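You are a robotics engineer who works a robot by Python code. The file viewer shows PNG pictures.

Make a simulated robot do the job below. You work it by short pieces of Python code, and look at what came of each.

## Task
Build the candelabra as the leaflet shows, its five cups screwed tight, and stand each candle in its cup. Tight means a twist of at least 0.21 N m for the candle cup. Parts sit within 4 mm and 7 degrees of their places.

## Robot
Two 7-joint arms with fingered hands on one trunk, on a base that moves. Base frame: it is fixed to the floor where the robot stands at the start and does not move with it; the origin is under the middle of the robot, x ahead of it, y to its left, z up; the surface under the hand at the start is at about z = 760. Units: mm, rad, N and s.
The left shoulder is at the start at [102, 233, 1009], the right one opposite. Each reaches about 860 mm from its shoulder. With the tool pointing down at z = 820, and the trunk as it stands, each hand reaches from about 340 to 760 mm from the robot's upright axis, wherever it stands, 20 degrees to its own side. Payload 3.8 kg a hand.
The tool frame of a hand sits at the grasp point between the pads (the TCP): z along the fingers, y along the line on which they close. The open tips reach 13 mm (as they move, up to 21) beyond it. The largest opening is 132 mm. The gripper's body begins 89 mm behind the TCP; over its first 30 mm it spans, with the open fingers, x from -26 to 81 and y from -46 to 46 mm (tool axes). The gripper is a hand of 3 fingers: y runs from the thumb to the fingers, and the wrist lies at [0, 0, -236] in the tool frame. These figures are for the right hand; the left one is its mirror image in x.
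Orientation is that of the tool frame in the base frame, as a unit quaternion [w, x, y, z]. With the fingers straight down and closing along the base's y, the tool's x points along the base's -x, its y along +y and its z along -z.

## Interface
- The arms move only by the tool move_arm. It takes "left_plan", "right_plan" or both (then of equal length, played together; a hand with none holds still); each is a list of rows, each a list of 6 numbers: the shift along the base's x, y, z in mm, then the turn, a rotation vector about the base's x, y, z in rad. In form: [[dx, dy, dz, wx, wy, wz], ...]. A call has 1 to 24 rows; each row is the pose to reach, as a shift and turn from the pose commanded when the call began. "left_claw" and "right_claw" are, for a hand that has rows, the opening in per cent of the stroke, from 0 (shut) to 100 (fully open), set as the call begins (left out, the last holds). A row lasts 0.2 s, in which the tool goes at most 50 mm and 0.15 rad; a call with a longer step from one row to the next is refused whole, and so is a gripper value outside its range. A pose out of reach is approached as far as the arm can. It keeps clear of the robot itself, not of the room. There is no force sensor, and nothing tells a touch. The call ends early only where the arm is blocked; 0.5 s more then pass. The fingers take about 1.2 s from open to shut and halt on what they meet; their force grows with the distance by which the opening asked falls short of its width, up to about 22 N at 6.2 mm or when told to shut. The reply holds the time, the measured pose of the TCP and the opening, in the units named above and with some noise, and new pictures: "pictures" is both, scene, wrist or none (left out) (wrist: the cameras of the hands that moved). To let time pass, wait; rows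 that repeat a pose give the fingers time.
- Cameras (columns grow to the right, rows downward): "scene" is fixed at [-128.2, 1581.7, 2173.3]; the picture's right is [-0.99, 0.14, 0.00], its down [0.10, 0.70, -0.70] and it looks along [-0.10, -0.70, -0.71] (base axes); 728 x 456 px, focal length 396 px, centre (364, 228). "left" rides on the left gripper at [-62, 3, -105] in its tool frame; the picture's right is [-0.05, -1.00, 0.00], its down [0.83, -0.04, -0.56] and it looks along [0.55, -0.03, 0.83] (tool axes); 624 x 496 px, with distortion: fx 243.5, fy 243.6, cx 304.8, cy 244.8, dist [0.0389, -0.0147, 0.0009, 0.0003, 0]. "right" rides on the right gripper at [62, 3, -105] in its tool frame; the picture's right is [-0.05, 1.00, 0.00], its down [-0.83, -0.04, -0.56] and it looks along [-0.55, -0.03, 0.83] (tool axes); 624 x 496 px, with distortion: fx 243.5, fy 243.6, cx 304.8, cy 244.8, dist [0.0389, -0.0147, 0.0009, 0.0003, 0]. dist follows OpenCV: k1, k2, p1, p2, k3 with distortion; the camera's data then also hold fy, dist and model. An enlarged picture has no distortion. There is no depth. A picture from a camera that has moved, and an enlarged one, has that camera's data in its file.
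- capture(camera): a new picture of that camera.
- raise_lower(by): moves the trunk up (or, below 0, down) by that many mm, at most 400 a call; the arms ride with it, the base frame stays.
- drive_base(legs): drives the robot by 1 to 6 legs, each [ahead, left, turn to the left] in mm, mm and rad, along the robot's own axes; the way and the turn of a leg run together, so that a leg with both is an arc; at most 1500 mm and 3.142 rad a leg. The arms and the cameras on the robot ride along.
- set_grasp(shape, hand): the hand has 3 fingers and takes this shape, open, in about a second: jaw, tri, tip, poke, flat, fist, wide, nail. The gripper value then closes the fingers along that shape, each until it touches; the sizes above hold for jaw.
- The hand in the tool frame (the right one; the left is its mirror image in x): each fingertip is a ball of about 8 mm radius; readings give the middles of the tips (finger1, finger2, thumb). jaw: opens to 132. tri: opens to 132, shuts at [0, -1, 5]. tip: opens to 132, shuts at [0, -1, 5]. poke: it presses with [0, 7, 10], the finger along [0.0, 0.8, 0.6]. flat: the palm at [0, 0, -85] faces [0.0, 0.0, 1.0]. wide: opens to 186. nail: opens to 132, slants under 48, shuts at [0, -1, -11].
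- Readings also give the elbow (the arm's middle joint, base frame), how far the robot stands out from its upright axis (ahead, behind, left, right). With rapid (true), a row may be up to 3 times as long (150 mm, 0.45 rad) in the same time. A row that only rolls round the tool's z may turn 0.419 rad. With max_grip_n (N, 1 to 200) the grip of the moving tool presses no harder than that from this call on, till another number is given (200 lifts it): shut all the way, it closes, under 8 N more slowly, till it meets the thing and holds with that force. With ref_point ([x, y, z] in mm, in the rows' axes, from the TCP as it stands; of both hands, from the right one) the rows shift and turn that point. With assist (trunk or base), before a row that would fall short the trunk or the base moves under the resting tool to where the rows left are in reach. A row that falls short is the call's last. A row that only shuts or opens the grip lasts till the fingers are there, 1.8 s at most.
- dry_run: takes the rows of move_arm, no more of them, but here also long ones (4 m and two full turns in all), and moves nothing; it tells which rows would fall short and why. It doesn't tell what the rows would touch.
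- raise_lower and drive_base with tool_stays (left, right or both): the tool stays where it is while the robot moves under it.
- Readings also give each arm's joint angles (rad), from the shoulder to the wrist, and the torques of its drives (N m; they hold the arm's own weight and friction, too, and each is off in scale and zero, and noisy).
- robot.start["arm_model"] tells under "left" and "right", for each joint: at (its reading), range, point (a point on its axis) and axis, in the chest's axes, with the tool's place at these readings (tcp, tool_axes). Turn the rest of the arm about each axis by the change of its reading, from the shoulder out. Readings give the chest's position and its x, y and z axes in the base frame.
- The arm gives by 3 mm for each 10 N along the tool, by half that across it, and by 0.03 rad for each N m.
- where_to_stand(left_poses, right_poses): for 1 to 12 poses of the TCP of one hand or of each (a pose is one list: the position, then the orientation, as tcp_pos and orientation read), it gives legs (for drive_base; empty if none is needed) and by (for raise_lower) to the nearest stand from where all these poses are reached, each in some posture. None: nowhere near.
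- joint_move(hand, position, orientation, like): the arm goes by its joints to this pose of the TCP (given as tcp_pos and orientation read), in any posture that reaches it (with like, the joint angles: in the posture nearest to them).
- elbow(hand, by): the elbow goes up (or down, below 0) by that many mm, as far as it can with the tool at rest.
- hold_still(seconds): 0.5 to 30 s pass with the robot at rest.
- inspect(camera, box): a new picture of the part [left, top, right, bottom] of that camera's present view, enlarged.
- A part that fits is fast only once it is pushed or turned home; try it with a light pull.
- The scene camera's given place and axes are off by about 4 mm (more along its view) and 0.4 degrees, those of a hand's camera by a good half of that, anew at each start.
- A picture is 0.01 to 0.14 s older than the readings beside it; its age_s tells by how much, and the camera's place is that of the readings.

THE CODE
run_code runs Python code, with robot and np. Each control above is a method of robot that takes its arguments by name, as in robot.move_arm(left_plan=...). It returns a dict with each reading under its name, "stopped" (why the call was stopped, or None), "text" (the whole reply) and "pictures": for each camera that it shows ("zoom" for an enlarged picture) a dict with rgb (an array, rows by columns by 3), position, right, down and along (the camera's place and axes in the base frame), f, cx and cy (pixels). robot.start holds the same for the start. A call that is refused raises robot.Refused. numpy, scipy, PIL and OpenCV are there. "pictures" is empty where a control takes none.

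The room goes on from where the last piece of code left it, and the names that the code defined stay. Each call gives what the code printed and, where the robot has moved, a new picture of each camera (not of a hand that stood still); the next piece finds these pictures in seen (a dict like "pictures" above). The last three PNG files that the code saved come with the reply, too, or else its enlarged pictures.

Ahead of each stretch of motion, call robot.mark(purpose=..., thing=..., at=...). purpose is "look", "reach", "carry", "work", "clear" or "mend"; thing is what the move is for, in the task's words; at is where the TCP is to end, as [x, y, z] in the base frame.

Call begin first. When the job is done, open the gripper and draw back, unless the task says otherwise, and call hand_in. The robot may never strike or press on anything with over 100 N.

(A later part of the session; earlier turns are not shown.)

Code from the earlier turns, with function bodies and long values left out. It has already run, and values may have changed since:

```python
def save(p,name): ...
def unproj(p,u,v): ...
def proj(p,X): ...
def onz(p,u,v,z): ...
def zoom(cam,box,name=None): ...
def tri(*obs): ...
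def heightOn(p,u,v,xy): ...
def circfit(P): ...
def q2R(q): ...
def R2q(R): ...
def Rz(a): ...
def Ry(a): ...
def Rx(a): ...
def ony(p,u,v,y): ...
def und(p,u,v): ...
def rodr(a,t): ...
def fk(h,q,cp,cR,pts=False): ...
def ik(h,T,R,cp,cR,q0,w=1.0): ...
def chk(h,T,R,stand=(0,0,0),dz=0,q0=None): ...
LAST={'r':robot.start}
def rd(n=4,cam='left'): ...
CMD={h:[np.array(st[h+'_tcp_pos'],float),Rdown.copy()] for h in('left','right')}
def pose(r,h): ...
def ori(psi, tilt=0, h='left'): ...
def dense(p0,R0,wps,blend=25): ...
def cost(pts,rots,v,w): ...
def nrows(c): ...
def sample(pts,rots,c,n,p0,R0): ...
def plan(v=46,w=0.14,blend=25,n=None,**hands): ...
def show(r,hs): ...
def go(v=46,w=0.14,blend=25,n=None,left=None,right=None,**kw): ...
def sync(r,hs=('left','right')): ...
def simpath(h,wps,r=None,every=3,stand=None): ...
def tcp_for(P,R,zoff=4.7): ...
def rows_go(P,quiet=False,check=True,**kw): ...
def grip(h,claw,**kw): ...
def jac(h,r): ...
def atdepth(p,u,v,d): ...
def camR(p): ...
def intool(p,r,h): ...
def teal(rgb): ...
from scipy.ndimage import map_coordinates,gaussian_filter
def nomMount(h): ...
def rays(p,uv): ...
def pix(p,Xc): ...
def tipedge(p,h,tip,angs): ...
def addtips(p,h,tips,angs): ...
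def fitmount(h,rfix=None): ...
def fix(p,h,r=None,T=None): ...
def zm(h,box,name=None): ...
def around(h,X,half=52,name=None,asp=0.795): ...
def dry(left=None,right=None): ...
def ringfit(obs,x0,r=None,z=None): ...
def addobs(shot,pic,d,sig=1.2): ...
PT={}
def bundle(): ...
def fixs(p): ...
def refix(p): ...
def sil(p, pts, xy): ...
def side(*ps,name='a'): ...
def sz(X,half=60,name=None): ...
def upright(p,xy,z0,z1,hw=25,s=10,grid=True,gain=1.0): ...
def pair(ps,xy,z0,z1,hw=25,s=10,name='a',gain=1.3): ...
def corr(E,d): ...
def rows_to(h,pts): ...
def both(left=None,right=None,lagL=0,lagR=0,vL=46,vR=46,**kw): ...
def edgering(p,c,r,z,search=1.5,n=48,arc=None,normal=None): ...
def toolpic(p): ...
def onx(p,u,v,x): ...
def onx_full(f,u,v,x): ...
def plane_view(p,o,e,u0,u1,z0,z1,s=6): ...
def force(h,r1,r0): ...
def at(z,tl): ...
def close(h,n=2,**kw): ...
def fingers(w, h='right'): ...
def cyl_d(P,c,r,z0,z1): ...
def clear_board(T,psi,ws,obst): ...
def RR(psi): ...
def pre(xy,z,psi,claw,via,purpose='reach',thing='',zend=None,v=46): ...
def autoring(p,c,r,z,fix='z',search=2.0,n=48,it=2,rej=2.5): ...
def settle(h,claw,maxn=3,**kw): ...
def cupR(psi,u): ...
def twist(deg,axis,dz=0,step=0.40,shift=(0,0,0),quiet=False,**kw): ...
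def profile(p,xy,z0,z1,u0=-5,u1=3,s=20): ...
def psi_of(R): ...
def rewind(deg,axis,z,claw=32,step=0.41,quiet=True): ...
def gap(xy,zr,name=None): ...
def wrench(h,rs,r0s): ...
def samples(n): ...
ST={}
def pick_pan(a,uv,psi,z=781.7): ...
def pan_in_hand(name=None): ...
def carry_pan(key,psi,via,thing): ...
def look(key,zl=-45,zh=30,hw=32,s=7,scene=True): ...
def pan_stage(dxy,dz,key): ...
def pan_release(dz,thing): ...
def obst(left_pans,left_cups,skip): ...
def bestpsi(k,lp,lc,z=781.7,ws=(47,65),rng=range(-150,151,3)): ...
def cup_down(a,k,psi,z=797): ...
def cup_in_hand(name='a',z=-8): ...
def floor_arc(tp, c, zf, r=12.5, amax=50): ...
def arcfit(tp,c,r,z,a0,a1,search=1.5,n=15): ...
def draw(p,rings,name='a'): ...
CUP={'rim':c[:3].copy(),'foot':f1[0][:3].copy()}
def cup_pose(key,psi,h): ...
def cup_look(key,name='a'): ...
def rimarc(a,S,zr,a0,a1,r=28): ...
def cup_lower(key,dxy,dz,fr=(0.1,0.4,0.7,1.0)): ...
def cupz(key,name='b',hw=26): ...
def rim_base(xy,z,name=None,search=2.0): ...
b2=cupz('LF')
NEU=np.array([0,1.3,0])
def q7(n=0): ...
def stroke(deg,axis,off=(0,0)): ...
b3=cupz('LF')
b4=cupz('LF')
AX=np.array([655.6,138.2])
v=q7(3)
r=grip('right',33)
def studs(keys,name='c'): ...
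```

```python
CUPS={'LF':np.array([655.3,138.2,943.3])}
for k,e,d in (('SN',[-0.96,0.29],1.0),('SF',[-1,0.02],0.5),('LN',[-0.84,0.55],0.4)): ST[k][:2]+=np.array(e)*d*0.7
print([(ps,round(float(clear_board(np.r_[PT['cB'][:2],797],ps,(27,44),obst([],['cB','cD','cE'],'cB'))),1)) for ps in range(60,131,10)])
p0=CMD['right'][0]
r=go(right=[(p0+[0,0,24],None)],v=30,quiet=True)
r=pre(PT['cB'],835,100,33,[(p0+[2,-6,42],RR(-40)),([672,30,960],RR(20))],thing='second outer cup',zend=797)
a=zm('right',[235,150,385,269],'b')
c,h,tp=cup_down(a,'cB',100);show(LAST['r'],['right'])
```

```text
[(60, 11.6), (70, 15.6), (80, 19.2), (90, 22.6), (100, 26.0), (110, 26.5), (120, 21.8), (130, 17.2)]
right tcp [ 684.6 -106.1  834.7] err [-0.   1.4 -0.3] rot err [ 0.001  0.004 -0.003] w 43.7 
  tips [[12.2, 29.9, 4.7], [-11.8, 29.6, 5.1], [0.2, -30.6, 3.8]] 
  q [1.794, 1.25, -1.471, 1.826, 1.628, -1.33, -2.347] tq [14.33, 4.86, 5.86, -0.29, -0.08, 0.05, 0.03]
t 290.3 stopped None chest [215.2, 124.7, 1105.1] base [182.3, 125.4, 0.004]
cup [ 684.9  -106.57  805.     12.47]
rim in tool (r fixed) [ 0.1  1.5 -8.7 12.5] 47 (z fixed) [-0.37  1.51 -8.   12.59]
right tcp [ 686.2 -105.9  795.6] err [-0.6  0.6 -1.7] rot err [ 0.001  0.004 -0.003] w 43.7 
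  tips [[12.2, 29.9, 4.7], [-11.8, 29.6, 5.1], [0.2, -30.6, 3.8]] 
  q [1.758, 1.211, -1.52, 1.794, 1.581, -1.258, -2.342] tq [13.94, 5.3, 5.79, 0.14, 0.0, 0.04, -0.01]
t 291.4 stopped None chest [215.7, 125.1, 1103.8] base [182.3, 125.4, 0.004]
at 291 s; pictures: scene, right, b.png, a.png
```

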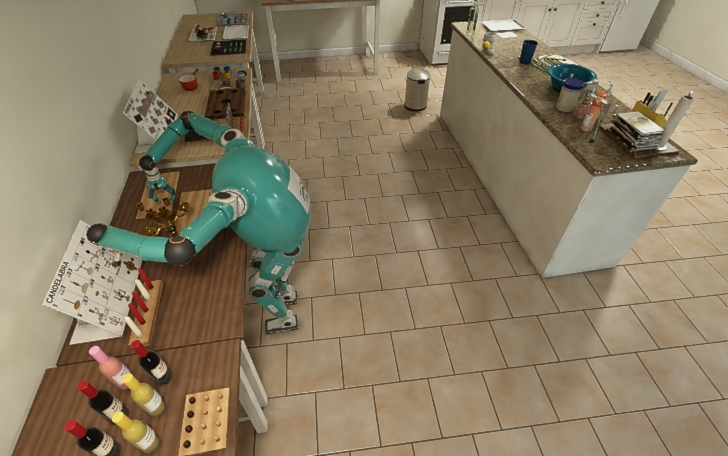

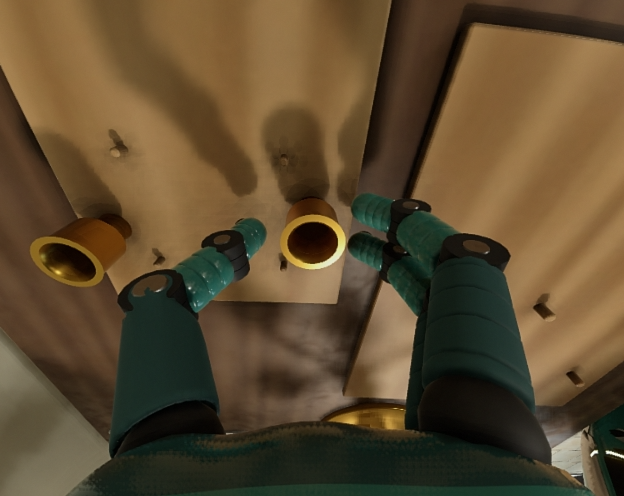

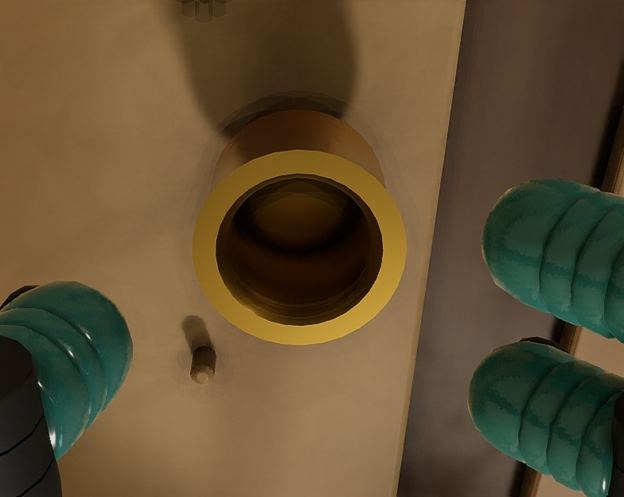

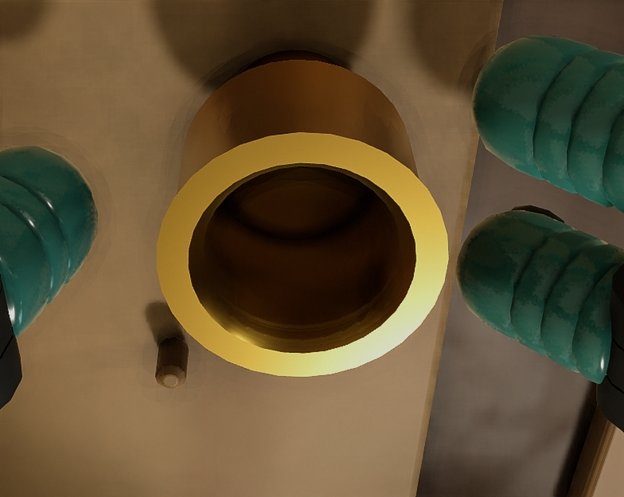

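```python
def cup_take(key,thing):
    r=close('right',n=2,max_grip_n=200)
    S=ST[key];robot.mark(purpose='carry',thing=thing,at=[float(S[0]),float(S[1]),float(S[2]+22)])
    r=go(right=[(CMD['right'][0]+[0,0,50],None)],v=25,quiet=True);print(r['right_width'],r['right_fingertips'])
    c,h,tp=cup_in_hand(None)
    h=zm('right',[270,190,340,246]);tp2=toolpic(h)
    f1=arcfit(tp2,[c[0],c[1]-0.4],9.3,c[2]+37,-35,35);print('foot',f1[:2])
    save(np.hstack([draw(tp,[c])[:495],draw(tp2,[f1[0],c])[:495]]),'a.png')
    CUP['rim']=c[:3].copy();CUP['foot']=f1[0][:3].copy()
cup_take('SN','second outer cup')
```

```text
right tcp [ 686.2 -106.1  795.6] err [-0.6  0.4 -1.7] rot err [ 0.001  0.004 -0.003] w 22.4 
  tips [[11.5, 19.7, 5.0], [-11.9, 18.4, 4.6], [0.5, -19.1, 4.1]] 
  q [1.756, 1.213, -1.52, 1.796, 1.581, -1.258, -2.342] tq [14.84, 5.14, 6.02, -0.2, 0.02, 0.01, -0.04]
t 293.1 stopped None chest [215.7, 125.1, 1103.8] base [182.3, 125.4, 0.004]
22.3 [[12.4, 19.2, 4.8], [-11.9, 18.4, 4.6], [0.4, -18.3, 4.5]]
rim in tool (r fixed) [ 0.57  1.76 -9.45 12.5 ] 48 (z fixed) [-0.39  1.77 -8.   12.68]
foot (array([ 0.7 ,  0.85, 27.55,  9.3 ]), 0.6)
at 294 s; pictures: scene, right, a.png
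```

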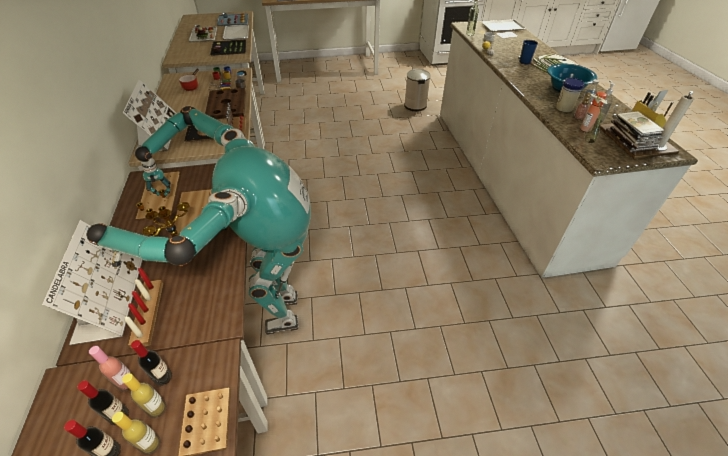

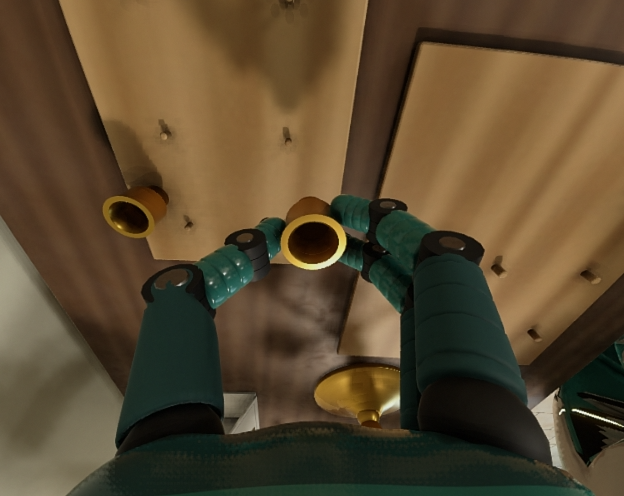

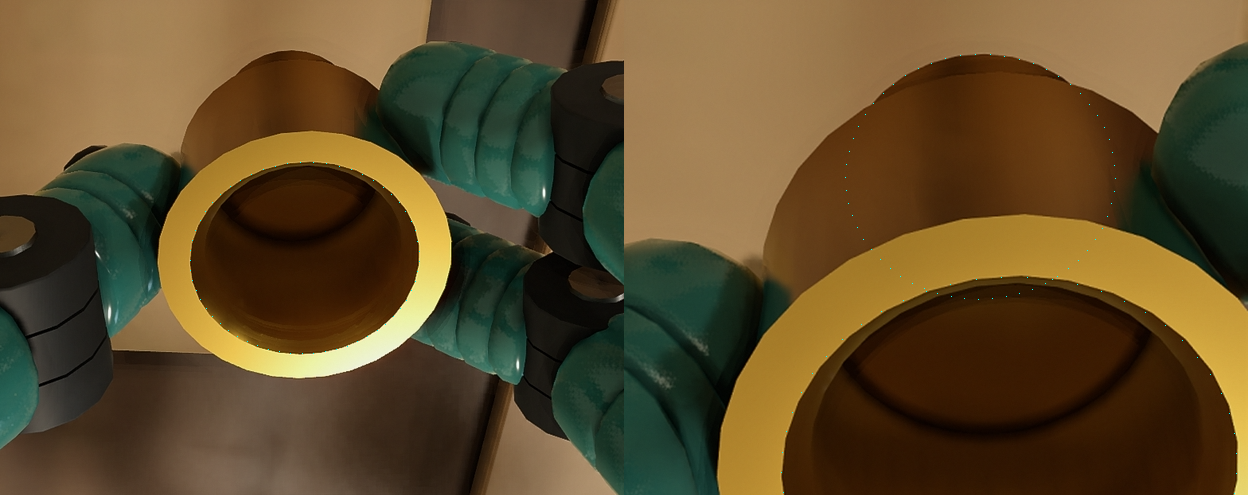

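```python
def pan_centre(key,name='b'):
    S=ST[key];a2=zm('right',[240,140,372,275]);zr=S[2]-0.6
    d=a2['position'][:2]-S[:2];an=np.degrees(np.arctan2(d[1],d[0]))
    # coarse search on the outer rim edge, then fit
    img=gaussian_filter(a2['rgb'].astype(float),(1,1,0));ts=np.radians(an+np.linspace(-75,55,40));best=None
    for dx in np.arange(-4,4.01,0.25):
        for dy in np.arange(-4,4.01,0.25):
            def ring(r):
                uv=proj(a2,np.c_[S[0]+dx+r*np.cos(ts),S[1]+dy+r*np.sin(ts),np.full(len(ts),zr)]);return np.stack([map_coordinates(img[...,k],[uv[:,1],uv[:,0]],order=1) for k in range(3)],1)
            s_=np.minimum(np.linalg.norm(ring(28.25)-ring(27.7),axis=1),25).sum()+np.minimum(np.linalg.norm(ring(26.45)-ring(25.9),axis=1),25).sum()
            if best is None or s_>best[0]: best=(s_,dx,dy)
    x=np.r_[S[0]+best[1],S[1]+best[2],zr,28];ft=a2['T']+a2['Rt']@CUP['foot']
    print('pan',x,'foot',ft.round(2),'pan-foot',(x[:2]-ft[:2]).round(2),'lateral',round(float((x[:2]-ft[:2])@np.array([-d[1],d[0]])/np.linalg.norm(d)),2),'dir',(np.array([-d[1],d[0]])/np.linalg.norm(d)).round(2))
    save(draw(a2,[x,[*x[:3],26.2],[*ft,9.3]]),name+'.png');return x,ft,a2
G,R=cup_pose('SN',178,9)
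r=go(right=[([610,-20,975],RR(135)),(G+[6,-22,24],R),(G,R)],v=42)
E,a,b=cup_look('SN');x,ft,a2=pan_centre('SN')
```

```text
right tcp [ 497.2  151.2 1000.1] err [ 0.5 -0.9 -1.4] rot err [-0.005  0.004 -0.001] w 21.9 
  tips [[12.4, 19.2, 4.8], [-11.9, 18.4, 4.6], [0.4, -18.3, 4.5]] 
  q [2.227, 0.663, -1.237, 2.042, 1.939, -1.581, -2.793] tq [14.6, 4.92, 6.0, -1.54, 0.13, 0.07, -0.04]
t 297.1 stopped None chest [213.1, 125.3, 1110.1] base [182.3, 125.4, 0.004]
centres at px [240, 721] right dirs [[-0.01, 1.0], [-0.96, 0.29]]
pan [497.728 152.503 964.4    28.   ] foot [497.11 150.04 972.47] pan-foot [0.61 2.46] lateral 2.45 dir [-0.01  1.  ]
at 297 s; pictures: scene, right, a.png, b.png
```

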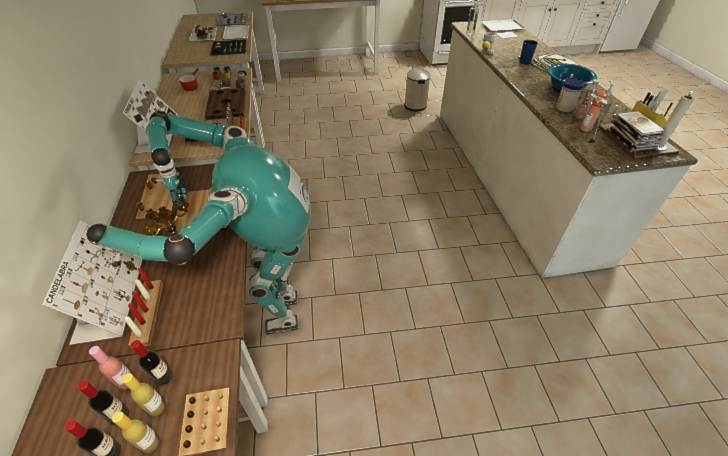

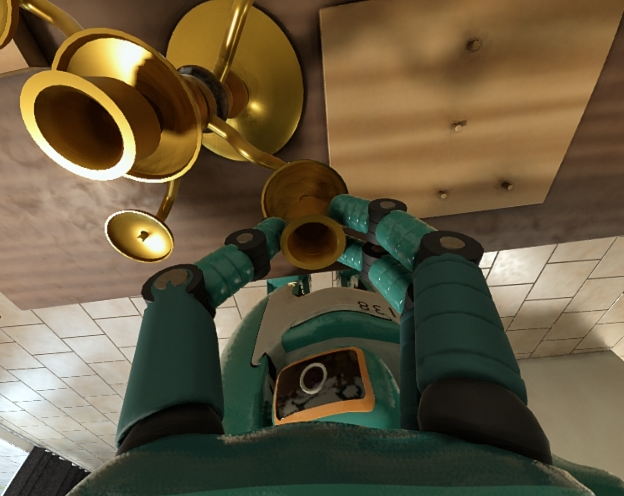

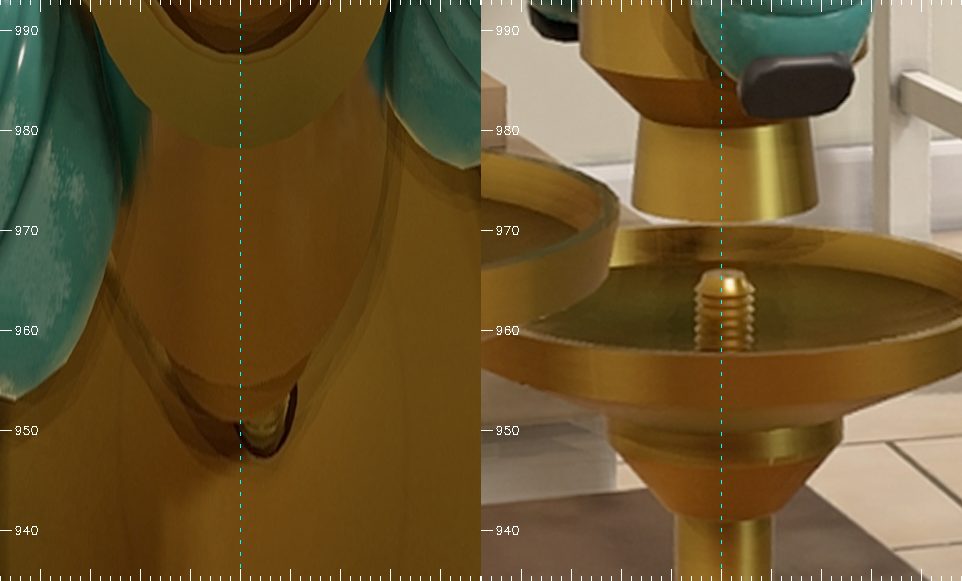

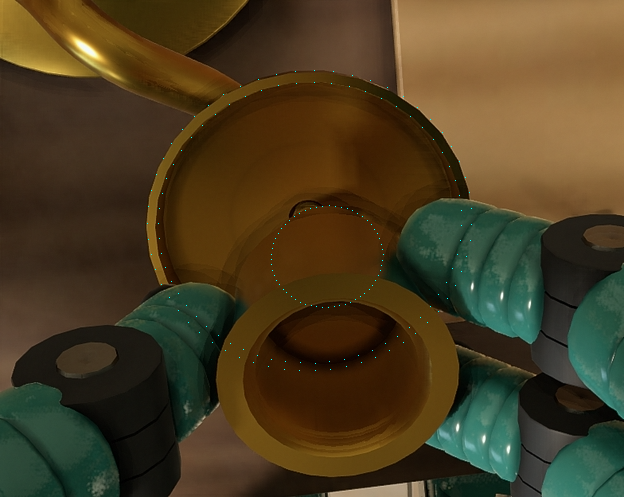

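```python
d=corr(E,[2.5,-0.1])[:2];ST['SN'][:2]=ft[:2]+d;print(d,ST['SN'])
E,a,b=cup_lower('SN',d,13.3,fr=(0.1,0.35,0.6,0.82,1.0))
```

```text
[0.86670311 2.51210114] [497.98001531 152.55280812 965.        ]
right tcp [497.6 154.1 987.6] err [ 0.1 -0.5 -0.6] rot err [-0.003  0.002 -0.001] w 21.9 
  tips [[12.4, 19.2, 4.8], [-11.9, 18.4, 4.6], [0.4, -18.3, 4.5]] 
  q [2.206, 0.651, -1.251, 2.047, 1.909, -1.566, -2.786] tq [13.81, 3.5, 5.4, -1.93, -0.11, 0.17, -0.04]
t 298.3 stopped None chest [212.9, 125.2, 1110.2] base [182.3, 125.4, 0.004]
force [ 0.7  0.8 -3.3]
rim in tool (r fixed) [-0.51  1.42 -8.33 12.5 ] 39 (z fixed) [-0.73  1.42 -8.   12.54]
foot [497.52114438 152.01454824 961.60465005]
centres at px [240, 721] right dirs [[-0.01, 1.0], [-0.96, 0.29]]
at 298 s; pictures: scene, right, a.png
```

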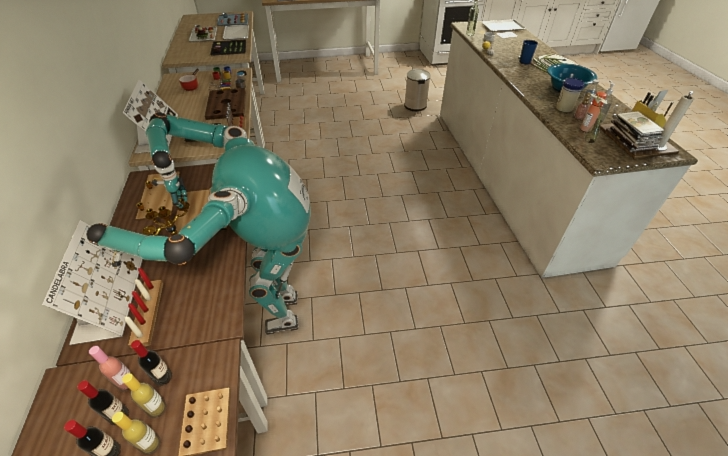

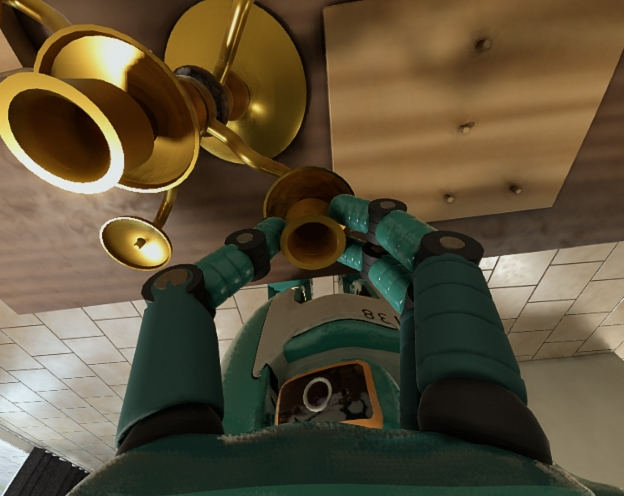

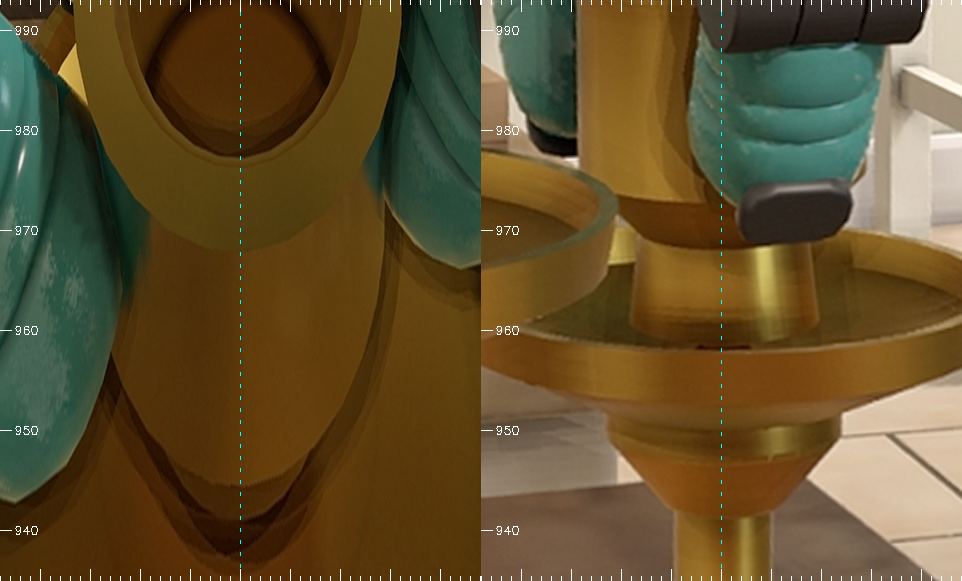

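```python
AX=np.array([497.7,152.4])
robot.mark(purpose='work',thing='second outer cup',at=[497.7,152.4,984.0])
b0=cupz('SN')
ax=(CMD['right'][0]+CMD['right'][1]@CUP['foot'])[:2];print(ax)
r=twist(-328,ax,dz=-1.0,shift=(0,0,-0.9));b1=cupz('SN')
r=grip('right',32);x_a,ct,h=rim_base(AX,995.5)
r=rewind(328,AX,986.0,quiet=False);x_b,ct,h=rim_base(AX,995.5,'a');b2=cupz('SN')
save(np.hstack([upright(x,ST['SN'][:2],940,1005,26,9,gain=1.3)[0] for x in (b0,b1,b2)]),'b.png')
```

```text
[498.09470311 153.01510114]
right tcp [496.3 153.7 986.7] err [-0.5 -0.3  0.4] rot err [-0.002 -0.004 -0.004] w 21.9 
  tips [[12.4, 19.2, 4.8], [-11.9, 18.4, 4.6], [0.2, -19.0, 3.3]] 
  q [2.712, 0.674, -1.796, 2.068, 2.21, -1.082, 2.709] tq [12.34, 4.06, 4.04, -4.92, -0.35, 0.48, 0.0]
t 301.7 stopped None chest [212.6, 125.2, 1110.0] base [182.3, 125.5, 0.004]
right tcp [496.9 154.  986.4] err [ 0.1 -0.   0.1] rot err [-0.001 -0.003  0.   ] w 41.9 
  tips [[12.3, 28.8, 5.9], [-12.3, 28.8, 5.3], [-0.4, -29.7, 4.6]] 
  q [2.71, 0.672, -1.796, 2.066, 2.208, -1.084, 2.704] tq [11.42, 4.25, 4.14, -3.41, 0.14, 0.02, -0.05]
t 302.9 stopped None chest [213.0, 125.4, 1110.0] base [182.3, 125.4, 0.004]
rim base [496.28 152.5  995.5   12.42] 38 [496.49 152.61 995.5   16.07] 45 in tool [-1.53  1.54 -9.39]
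right tcp [497.  152.6 986.5] err [-0.7 -1.1  0.5] rot err [-0.004  0.004  0.003] w 41.9 
  tips [[12.3, 28.8, 5.9], [-12.3, 28.8, 5.3], [-0.4, -29.7, 4.6]] 
  q [2.051, 0.606, -1.084, 2.063, 1.82, -1.712, -2.738] tq [13.83, 3.84, 6.31, -0.73, -0.01, 0.04, 0.06]
t 306.2 stopped None chest [213.6, 125.1, 1108.1] base [182.3, 125.4, 0.004]
rim base [497.34 152.67 995.5   12.34] 25 [495.61 152.56 995.5   16.14] 45 in tool [ 0.1   0.45 -8.87]
at 306 s; pictures: scene, right, a.png, b.png
```

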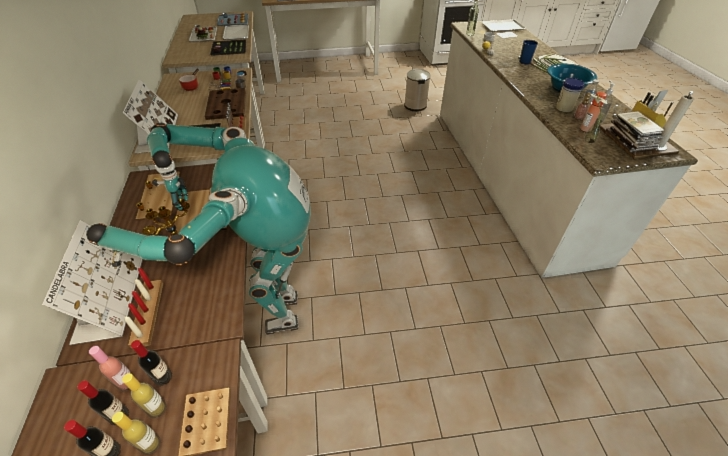

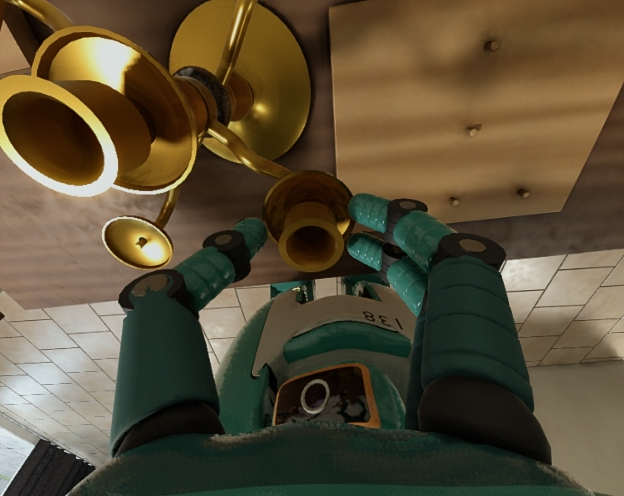

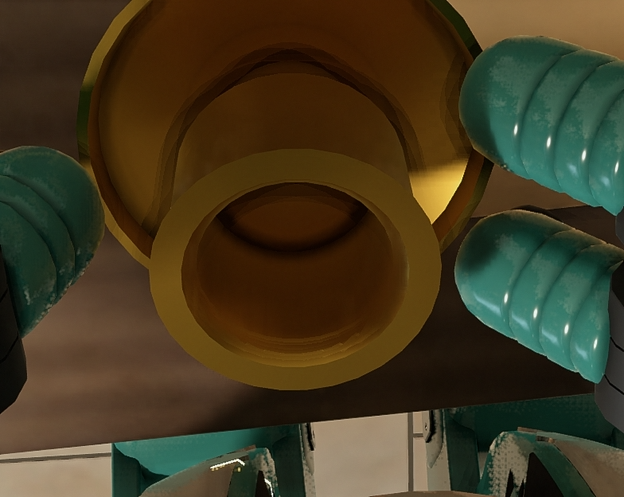

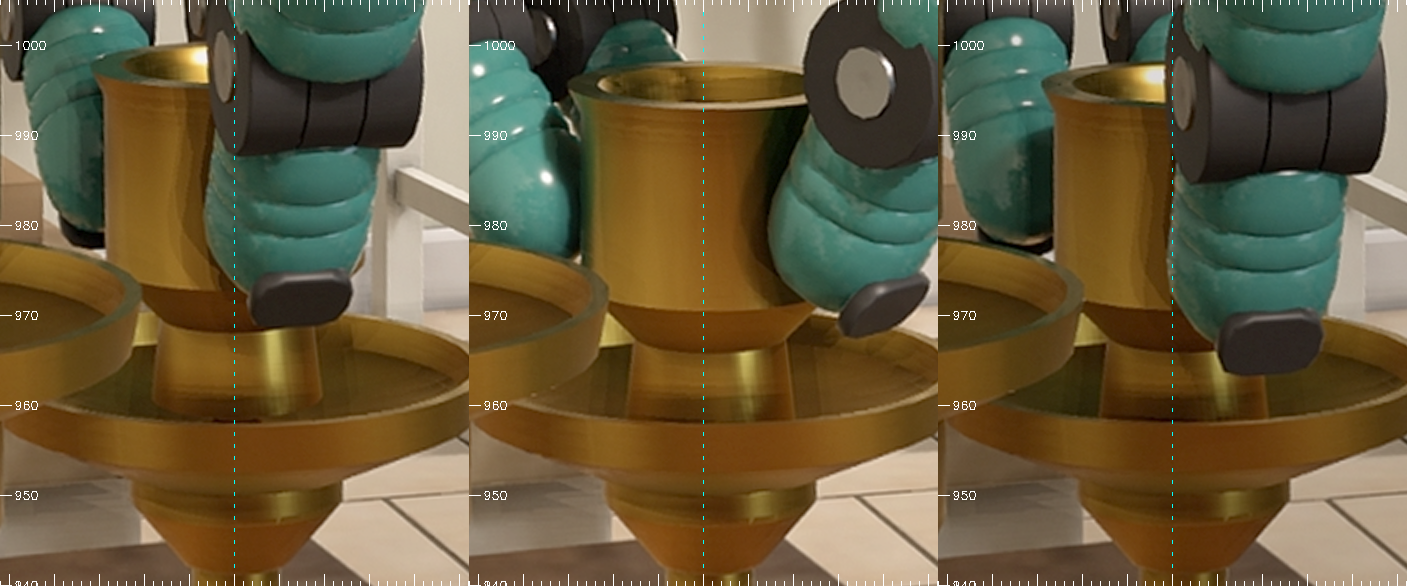

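```python
AX=np.array([496.5,152.6])
r=stroke(-328,AX)
r=grip('right',32);r=rewind(328,AX,985.2);rim_base(AX,994.7)
r=stroke(-328,AX);print('q7 torque',r['right_joint torques'][6])
b3=cupz('SN')
if r['right_joint torques'][6]<0.15:
    r=grip('right',32);r=rewind(328,AX,984.3);rim_base(AX,993.8)
    r=stroke(-130,AX,off=(0.5,0));v=q7(1);print('q7',v,np.mean(v))
b4=cupz('SN')
save(np.hstack([upright(x,ST['SN'][:2],940,1005,26,9,gain=1.3)[0] for x in (b2,b3,b4)]),'b.png')
```

```text
right tcp [497.8 152.7 985.7] err [ 0.1 -1.  -0.3] rot err [-0.002  0.008 -0.003] w 21.5 
  tips [[11.6, 18.2, 4.5], [-11.9, 17.5, 5.0], [-0.1, -19.2, 3.9]] 
  q [2.053, 0.606, -1.086, 2.065, 1.82, -1.71, -2.733] tq [13.84, 3.86, 5.69, -1.41, 0.0, -0.15, 0.07]
t 307.5 stopped None chest [213.6, 125.0, 1108.1] base [182.3, 125.4, 0.004]
right tcp [495.  155.3 985. ] err [-0.9  1.6 -0.1] rot err [-0.004 -0.001  0.   ] w 21.0 
  tips [[12.6, 16.7, 4.0], [-11.9, 17.5, 5.0], [-0.1, -19.2, 3.9]] 
  q [2.693, 0.691, -1.784, 2.08, 2.197, -1.075, 2.709] tq [12.67, 5.29, 4.72, -2.1, 0.53, -0.47, 0.06]
t 311.4 stopped None chest [213.2, 125.0, 1109.8] base [182.3, 125.4, 0.004]
right tcp [494.5 152.7 986.2] err [-1.4 -1.   1.1] rot err [-0.004 -0.001  0.   ] w 41.8 
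  tips [[12.1, 29.4, 6.6], [-11.8, 29.3, 5.2], [-0.7, -29.7, 3.3]] 
  q [2.693, 0.693, -1.782, 2.08, 2.199, -1.077, 2.707] tq [11.5, 4.42, 3.9, -3.06, 0.0, -0.02, 0.03]
t 313.2 stopped None chest [212.9, 124.8, 1109.8] base [182.3, 125.4, 0.004]
rim base [495.79 152.73 994.7   12.37] 39 [496.05 152.65 994.7   16.07] 47 in tool [-1.08  0.2  -9.43]
right tcp [497.3 153.3 984.9] err [ 0.8 -0.6 -0.3] rot err [-0.004  0.002 -0.003] w 20.3 
  tips [[12.2, 17.4, 5.2], [-12.3, 17.6, 4.0], [0.4, -19.4, 4.2]] 
  q [2.033, 0.597, -1.082, 2.068, 1.805, -1.717, -2.73] tq [14.21, 4.19, 5.83, -1.53, 0.16, -0.25, -0.07]
t 318.0 stopped None chest [212.6, 124.4, 1111.5] base [182.3, 125.5, 0.005]
right tcp [495.6 154.4 983.8] err [-0.3  0.7 -0.5] rot err [-0.004 -0.001  0.   ] w 20.4 
  tips [[12.2, 17.4, 5.2], [-12.3, 17.6, 4.0], [0.4, -19.4, 4.2]] 
  q [2.672, 0.693, -1.768, 2.079, 2.182, -1.087, 2.721] tq [12.14, 3.98, 4.22, -3.76, 0.12, -0.06, 0.04]
t 321.6 stopped None chest [213.9, 125.7, 1110.9] base [182.4, 125.4, 0.004]
q7 torque 0.04
right tcp [495.7 154.3 984.1] err [-0.2  0.6 -0.2] rot err [-0.004 -0.001 -0.002] w 41.0 
  tips [[12.1, 29.3, 5.9], [-12.5, 28.0, 4.8], [-0.5, -30.1, 4.5]] 
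  q [2.672, 0.693, -1.766, 2.077, 2.183, -1.089, 2.719] tq [11.79, 4.61, 4.22, -3.13, 0.03, 0.1, 0.01]
t 322.7 stopped None chest [213.8, 125.7, 1110.9] base [182.3, 125.4, 0.004]
rim base [496.5  152.78 993.8   12.3 ] 39 [496.74 152.64 993.8   15.97] 46 in tool [-1.09  0.05 -9.86]
right tcp [498.4 152.6 983.3] err [ 1.9 -1.3 -1. ] rot err [-0.006  0.002 -0.001] w 21.8 
  tips [[12.0, 16.8, 5.1], [-12.6, 18.0, 5.0], [0.7, -18.7, 4.5]] 
  q [2.04, 0.6, -1.093, 2.066, 1.808, -1.707, -2.73] tq [14.19, 3.8, 5.92, -1.29, 0.11, -0.04, -0.05]
t 327.4 stopped None chest [212.5, 124.3, 1110.6] base [182.3, 125.4, 0.004]
right tcp [496.8 150.7 983.1] err [-1.  -1.4 -0.8] rot err [0.    0.    0.003] w 21.2 
  tips [[12.0, 16.8, 5.1], [-12.6, 18.0, 5.0], [0.2, -18.8, 2.9]] 
  q [2.211, 0.681, -1.288, 2.084, 1.895, -1.501, -0.524] tq [14.19, 4.91, 5.53, -2.76, -0.71, 0.0, 0.22]
t 329.1 stopped None chest [211.0, 125.9, 1112.9] base [182.3, 125.5, 0.004]
q7 [0.22, 0.16] 0.19
at 330 s; pictures: scene, right, b.png
```

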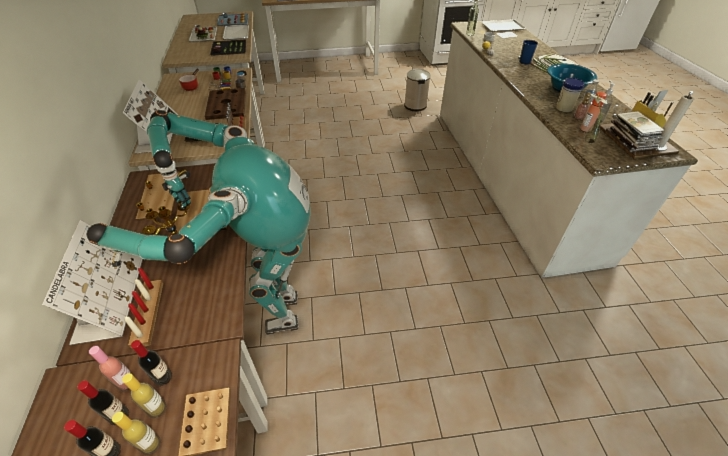

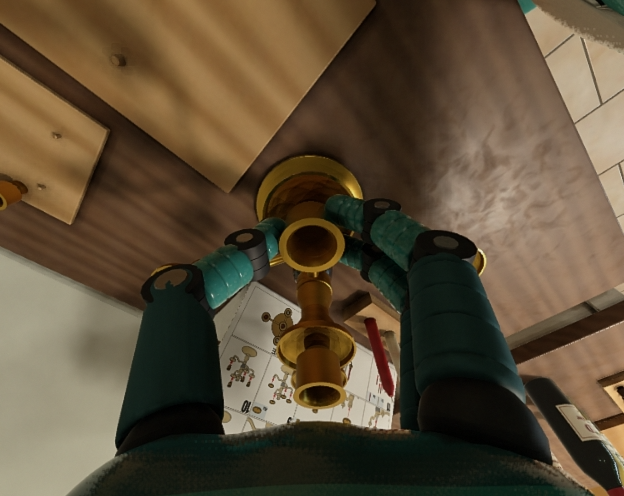

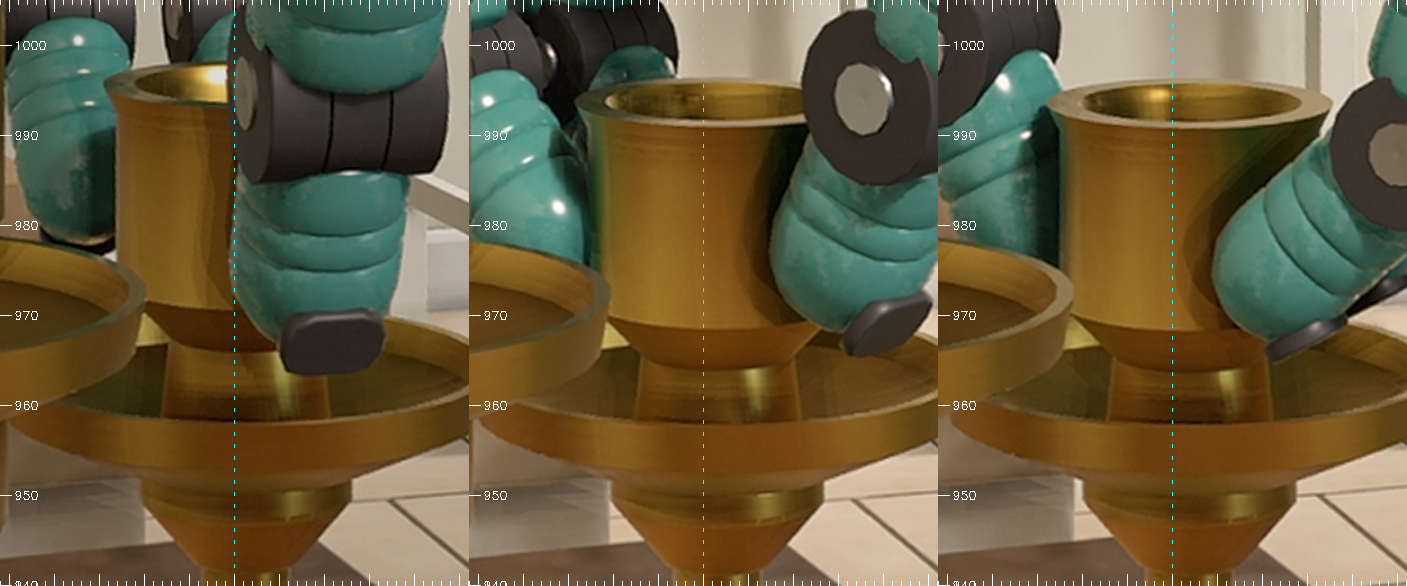

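```python
r=twist(-35,AX,dz=0,step=0.21,shift=(0,0.3,0));v=q7(3);print('q7',v,np.mean(v))
```

```text
right tcp [495.4 150.6 984. ] err [-2.1 -1.1  0.1] rot err [0.004 0.002 0.004] w 21.0 
  tips [[12.0, 16.8, 5.1], [-12.6, 18.0, 5.0], [0.2, -18.8, 2.9]] 
  q [2.26, 0.698, -1.347, 2.089, 1.923, -1.44, 0.065] tq [14.49, 6.78, 5.56, -3.87, -0.84, -0.31, 0.31]
t 330.6 stopped None chest [210.6, 125.2, 1114.2] base [182.3, 125.5, 0.005]
q7 [0.31, 0.24, 0.24, 0.35] 0.28500000000000003
at 332 s; pictures: scene, right
```

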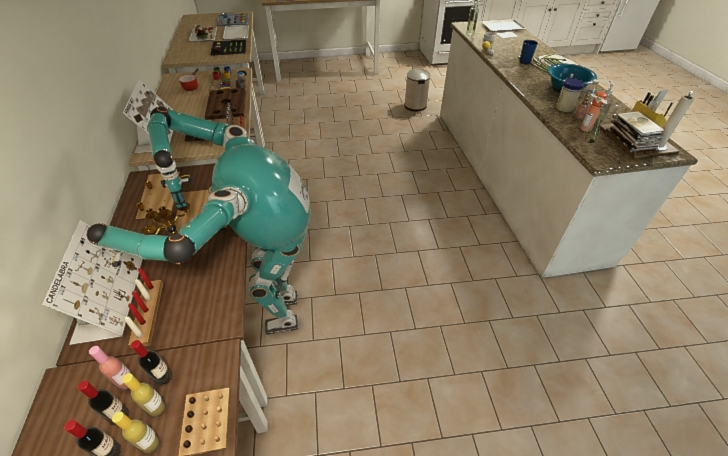

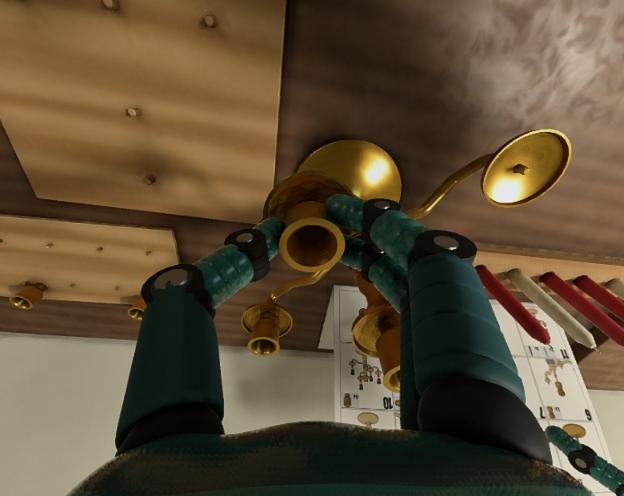

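```python
r=twist(-15,AX,dz=0,step=0.14,shift=(0,0.3,0));v=q7(1);print('q7',v,np.mean(v))
robot.mark(purpose='clear',thing='second outer cup',at=[496.5,152.6,1025.0])
r=grip('right',33);x_,ct,h=rim_base(AX,993.4,'a');b5=cupz('SN')
studs(['SF','LN'])
```

```text
right tcp [494.9 150.8 984. ] err [-2.4 -1.   0.1] rot err [0.    0.002 0.009] w 21.0 
  tips [[12.0, 16.8, 5.1], [-12.6, 18.0, 5.0], [0.2, -18.8, 2.9]] 
  q [2.283, 0.698, -1.37, 2.086, 1.936, -1.424, 0.316] tq [14.32, 5.51, 5.38, -4.02, -0.68, -0.51, 0.48]
t 332.8 stopped None chest [210.6, 125.3, 1114.2] base [182.3, 125.5, 0.005]
q7 [0.48, 0.43] 0.45499999999999996
right tcp [497.4 150.7 985.2] err [ 0.1 -1.1  1.3] rot err [ 0.     0.    -0.001] w 44.7 
  tips [[11.8, 31.5, 5.3], [-12.1, 28.7, 4.5], [0.4, -29.9, 4.0]] 
  q [2.32, 0.705, -1.389, 2.082, 1.955, -1.41, 0.314] tq [12.78, 3.86, 4.97, -2.42, 0.05, 0.08, -0.01]
t 334.5 stopped None chest [213.4, 124.2, 1110.4] base [182.3, 125.4, 0.004]
rim base [495.65 152.33 993.4   12.55] 40 [495.63 152.33 993.4   16.1 ] 48 in tool [ 1.37  1.08 -8.74]
SF [-1.    0.02]
LN [-0.84  0.55]
at 335 s; pictures: scene, right, a.png, b.png, c.png
```

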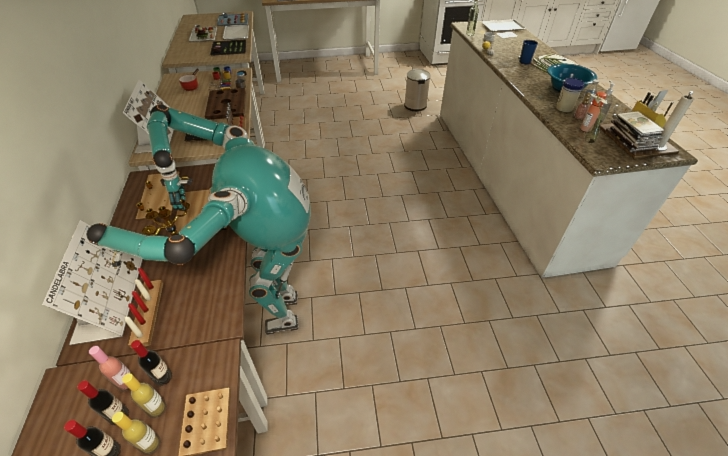

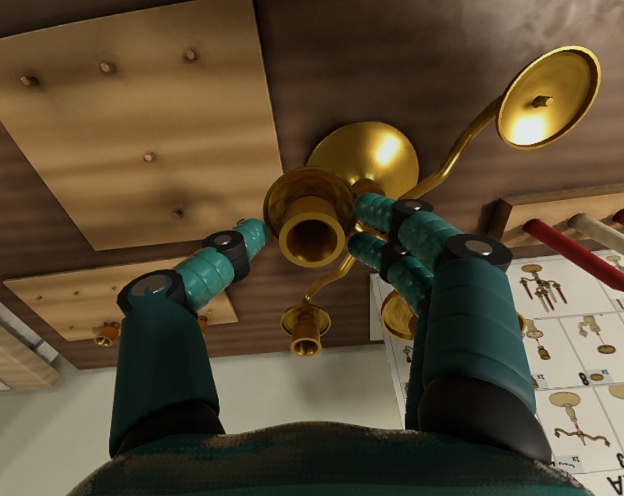

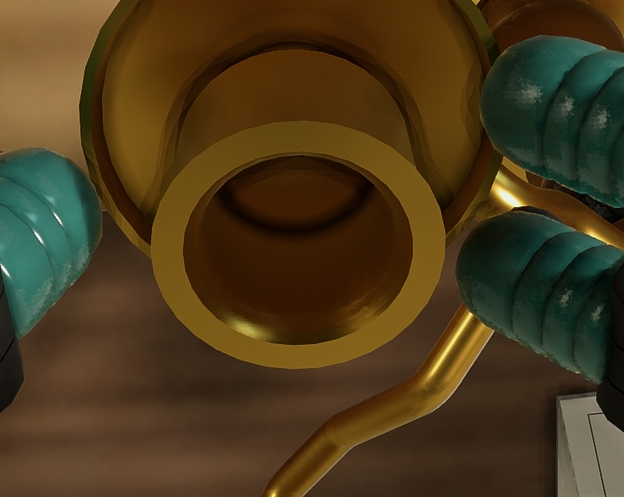

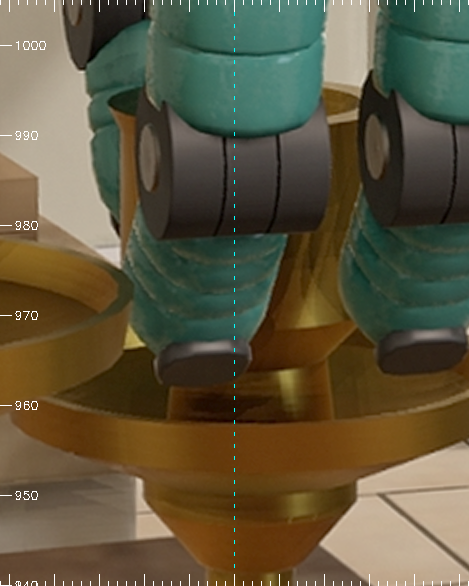

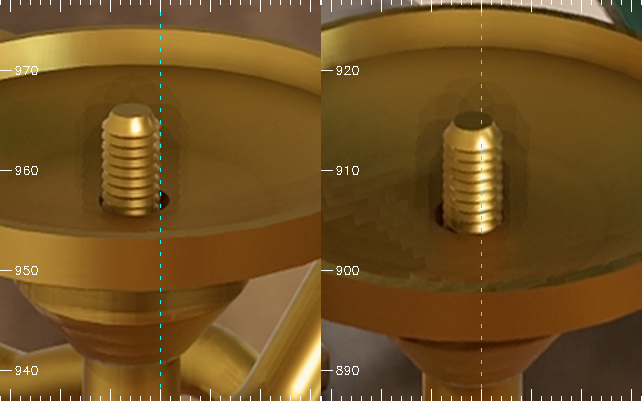

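```python
CUPS['SN']=np.array([495.6,152.3,993.4])
ST['SF'][:2]+=[2.7,-2.0];ST['LN'][:2]+=[2.6,2.8]
p0=CMD['right'][0]
r=go(right=[(p0+[0,0,24],None)],v=30,quiet=True)
r=pre(PT['cD'],835,102,33,[(p0+[2,-5,42],None),([560,60,1020],RR(25))],thing='third outer cup',zend=797)
a=zm('right',[235,150,385,269],'b')
c,h,tp=cup_down(a,'cD',102);show(LAST['r'],['right'])
```

```text
right tcp [808.3 -80.8 834.5] err [ 2.6  0.5 -0.5] rot err [ 0.004  0.002 -0.002] w 44.1 
  tips [[12.4, 29.9, 5.6], [-11.1, 29.8, 4.9], [0.1, -30.6, 3.9]] 
  q [1.766, 0.883, -1.358, 1.155, 1.613, -1.442, -2.693] tq [18.11, 5.97, 5.19, -0.15, 0.04, 0.08, 0.02]
t 338.6 stopped None chest [212.9, 125.5, 1111.7] base [182.3, 125.4, 0.004]
cup [806.09 -80.69 805.    12.49]
rim in tool (r fixed) [-0.6   0.82 -8.16 12.5 ] 46 (z fixed) [-0.71  0.82 -8.   12.52]
right tcp [805.7 -81.5 797. ] err [-1.  -1.  -0.2] rot err [ 0.003  0.003 -0.002] w 44.1 
  tips [[12.4, 29.9, 5.6], [-11.1, 29.8, 4.9], [0.1, -30.6, 3.9]] 
  q [1.709, 0.85, -1.363, 1.124, 1.58, -1.386, -2.702] tq [18.5, 5.88, 5.46, -0.34, 0.03, 0.05, -0.02]
t 339.7 stopped None chest [212.9, 125.5, 1111.7] base [182.3, 125.4, 0.004]
at 340 s; pictures: scene, right, b.png, a.png
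```

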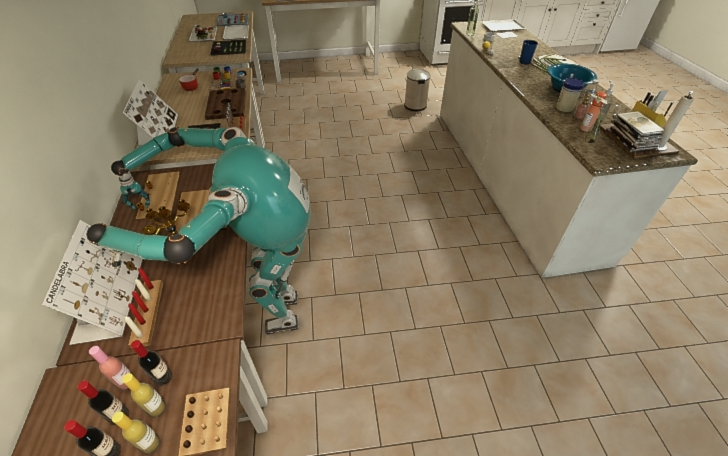

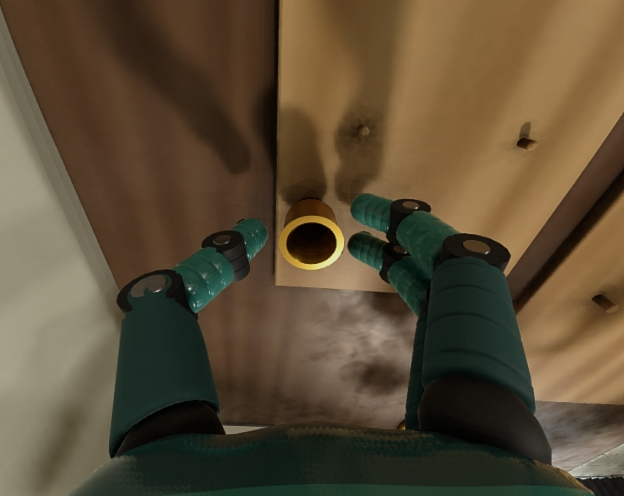

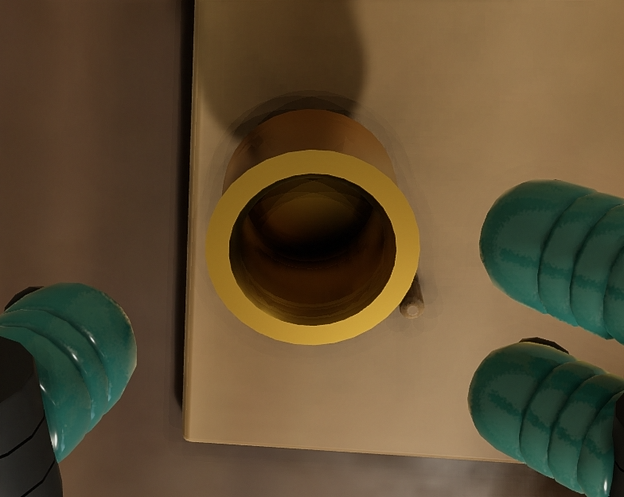

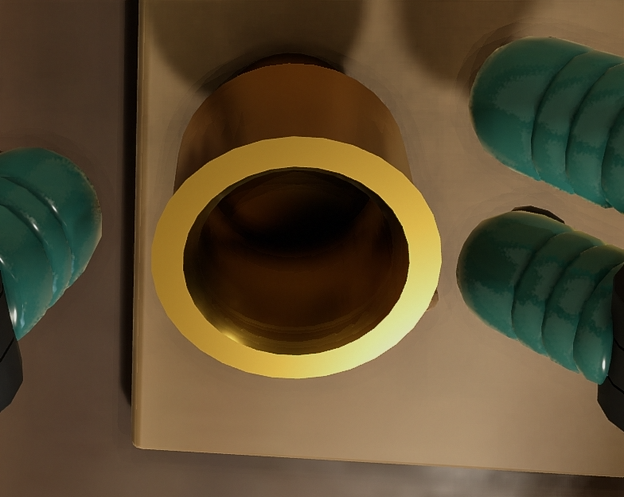

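```python
cup_take('SF','third outer cup')
u=CUP['foot']-CUP['rim'];assert np.linalg.norm(u[:2])<1.8 and np.linalg.norm(CUP['foot'][:2])<3
G,R=cup_pose('SF',157,9)
r=go(right=[([745,90,990],RR(125)),([665,250,1028],RR(150)),(G+[6,-4,22],R),(G,R)],v=42)
E,a,b=cup_look('SF','c');x,ft,a2=pan_centre('SF')
```

```text
right tcp [805.9 -81.5 797. ] err [-0.8 -1.  -0.2] rot err [ 0.003  0.    -0.002] w 23.6 
  tips [[11.0, 18.0, 3.9], [-12.5, 18.4, 6.2], [-0.6, -19.6, 3.1]] 
  q [1.709, 0.85, -1.363, 1.124, 1.58, -1.386, -2.702] tq [18.09, 5.3, 5.25, -0.32, 0.07, -0.02, 0.0]
t 341.4 stopped None chest [213.0, 125.6, 1111.7] base [182.3, 125.4, 0.004]
22.4 [[11.0, 18.0, 3.9], [-12.2, 17.5, 4.2], [-0.6, -19.6, 3.1]]
rim in tool (r fixed) [-0.95  1.16 -7.68 12.5 ] 48 (z fixed) [-0.74  1.17 -8.   12.46]
foot (array([ 0.44,  0.31, 29.32,  9.3 ]), 1.0)
right tcp [ 616.2  286.  1002.8] err [-0.8 -0.6 -0.5] rot err [ 0.003  0.002 -0.001] w 21.7 
  tips [[11.0, 18.0, 3.9], [-12.2, 17.5, 4.2], [-0.6, -19.6, 3.1]] 
  q [2.21, 0.227, -1.204, 1.152, 1.775, -1.723, -2.878] tq [16.01, 6.8, 5.61, -0.36, 0.1, 0.02, 0.05]
t 345.6 stopped None chest [213.2, 125.0, 1111.8] base [182.4, 125.4, 0.004]
centres at px [240, 721] right dirs [[0.37, 0.93], [-1.0, 0.01]]
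pan [615.21171679 288.68777047 964.4         28.        ] foot [615.35 285.58 973.39] pan-foot [-0.13  3.11] lateral 2.84 dir [0.37 0.93]
at 346 s; pictures: scene, right, a.png, c.png, b.png
```

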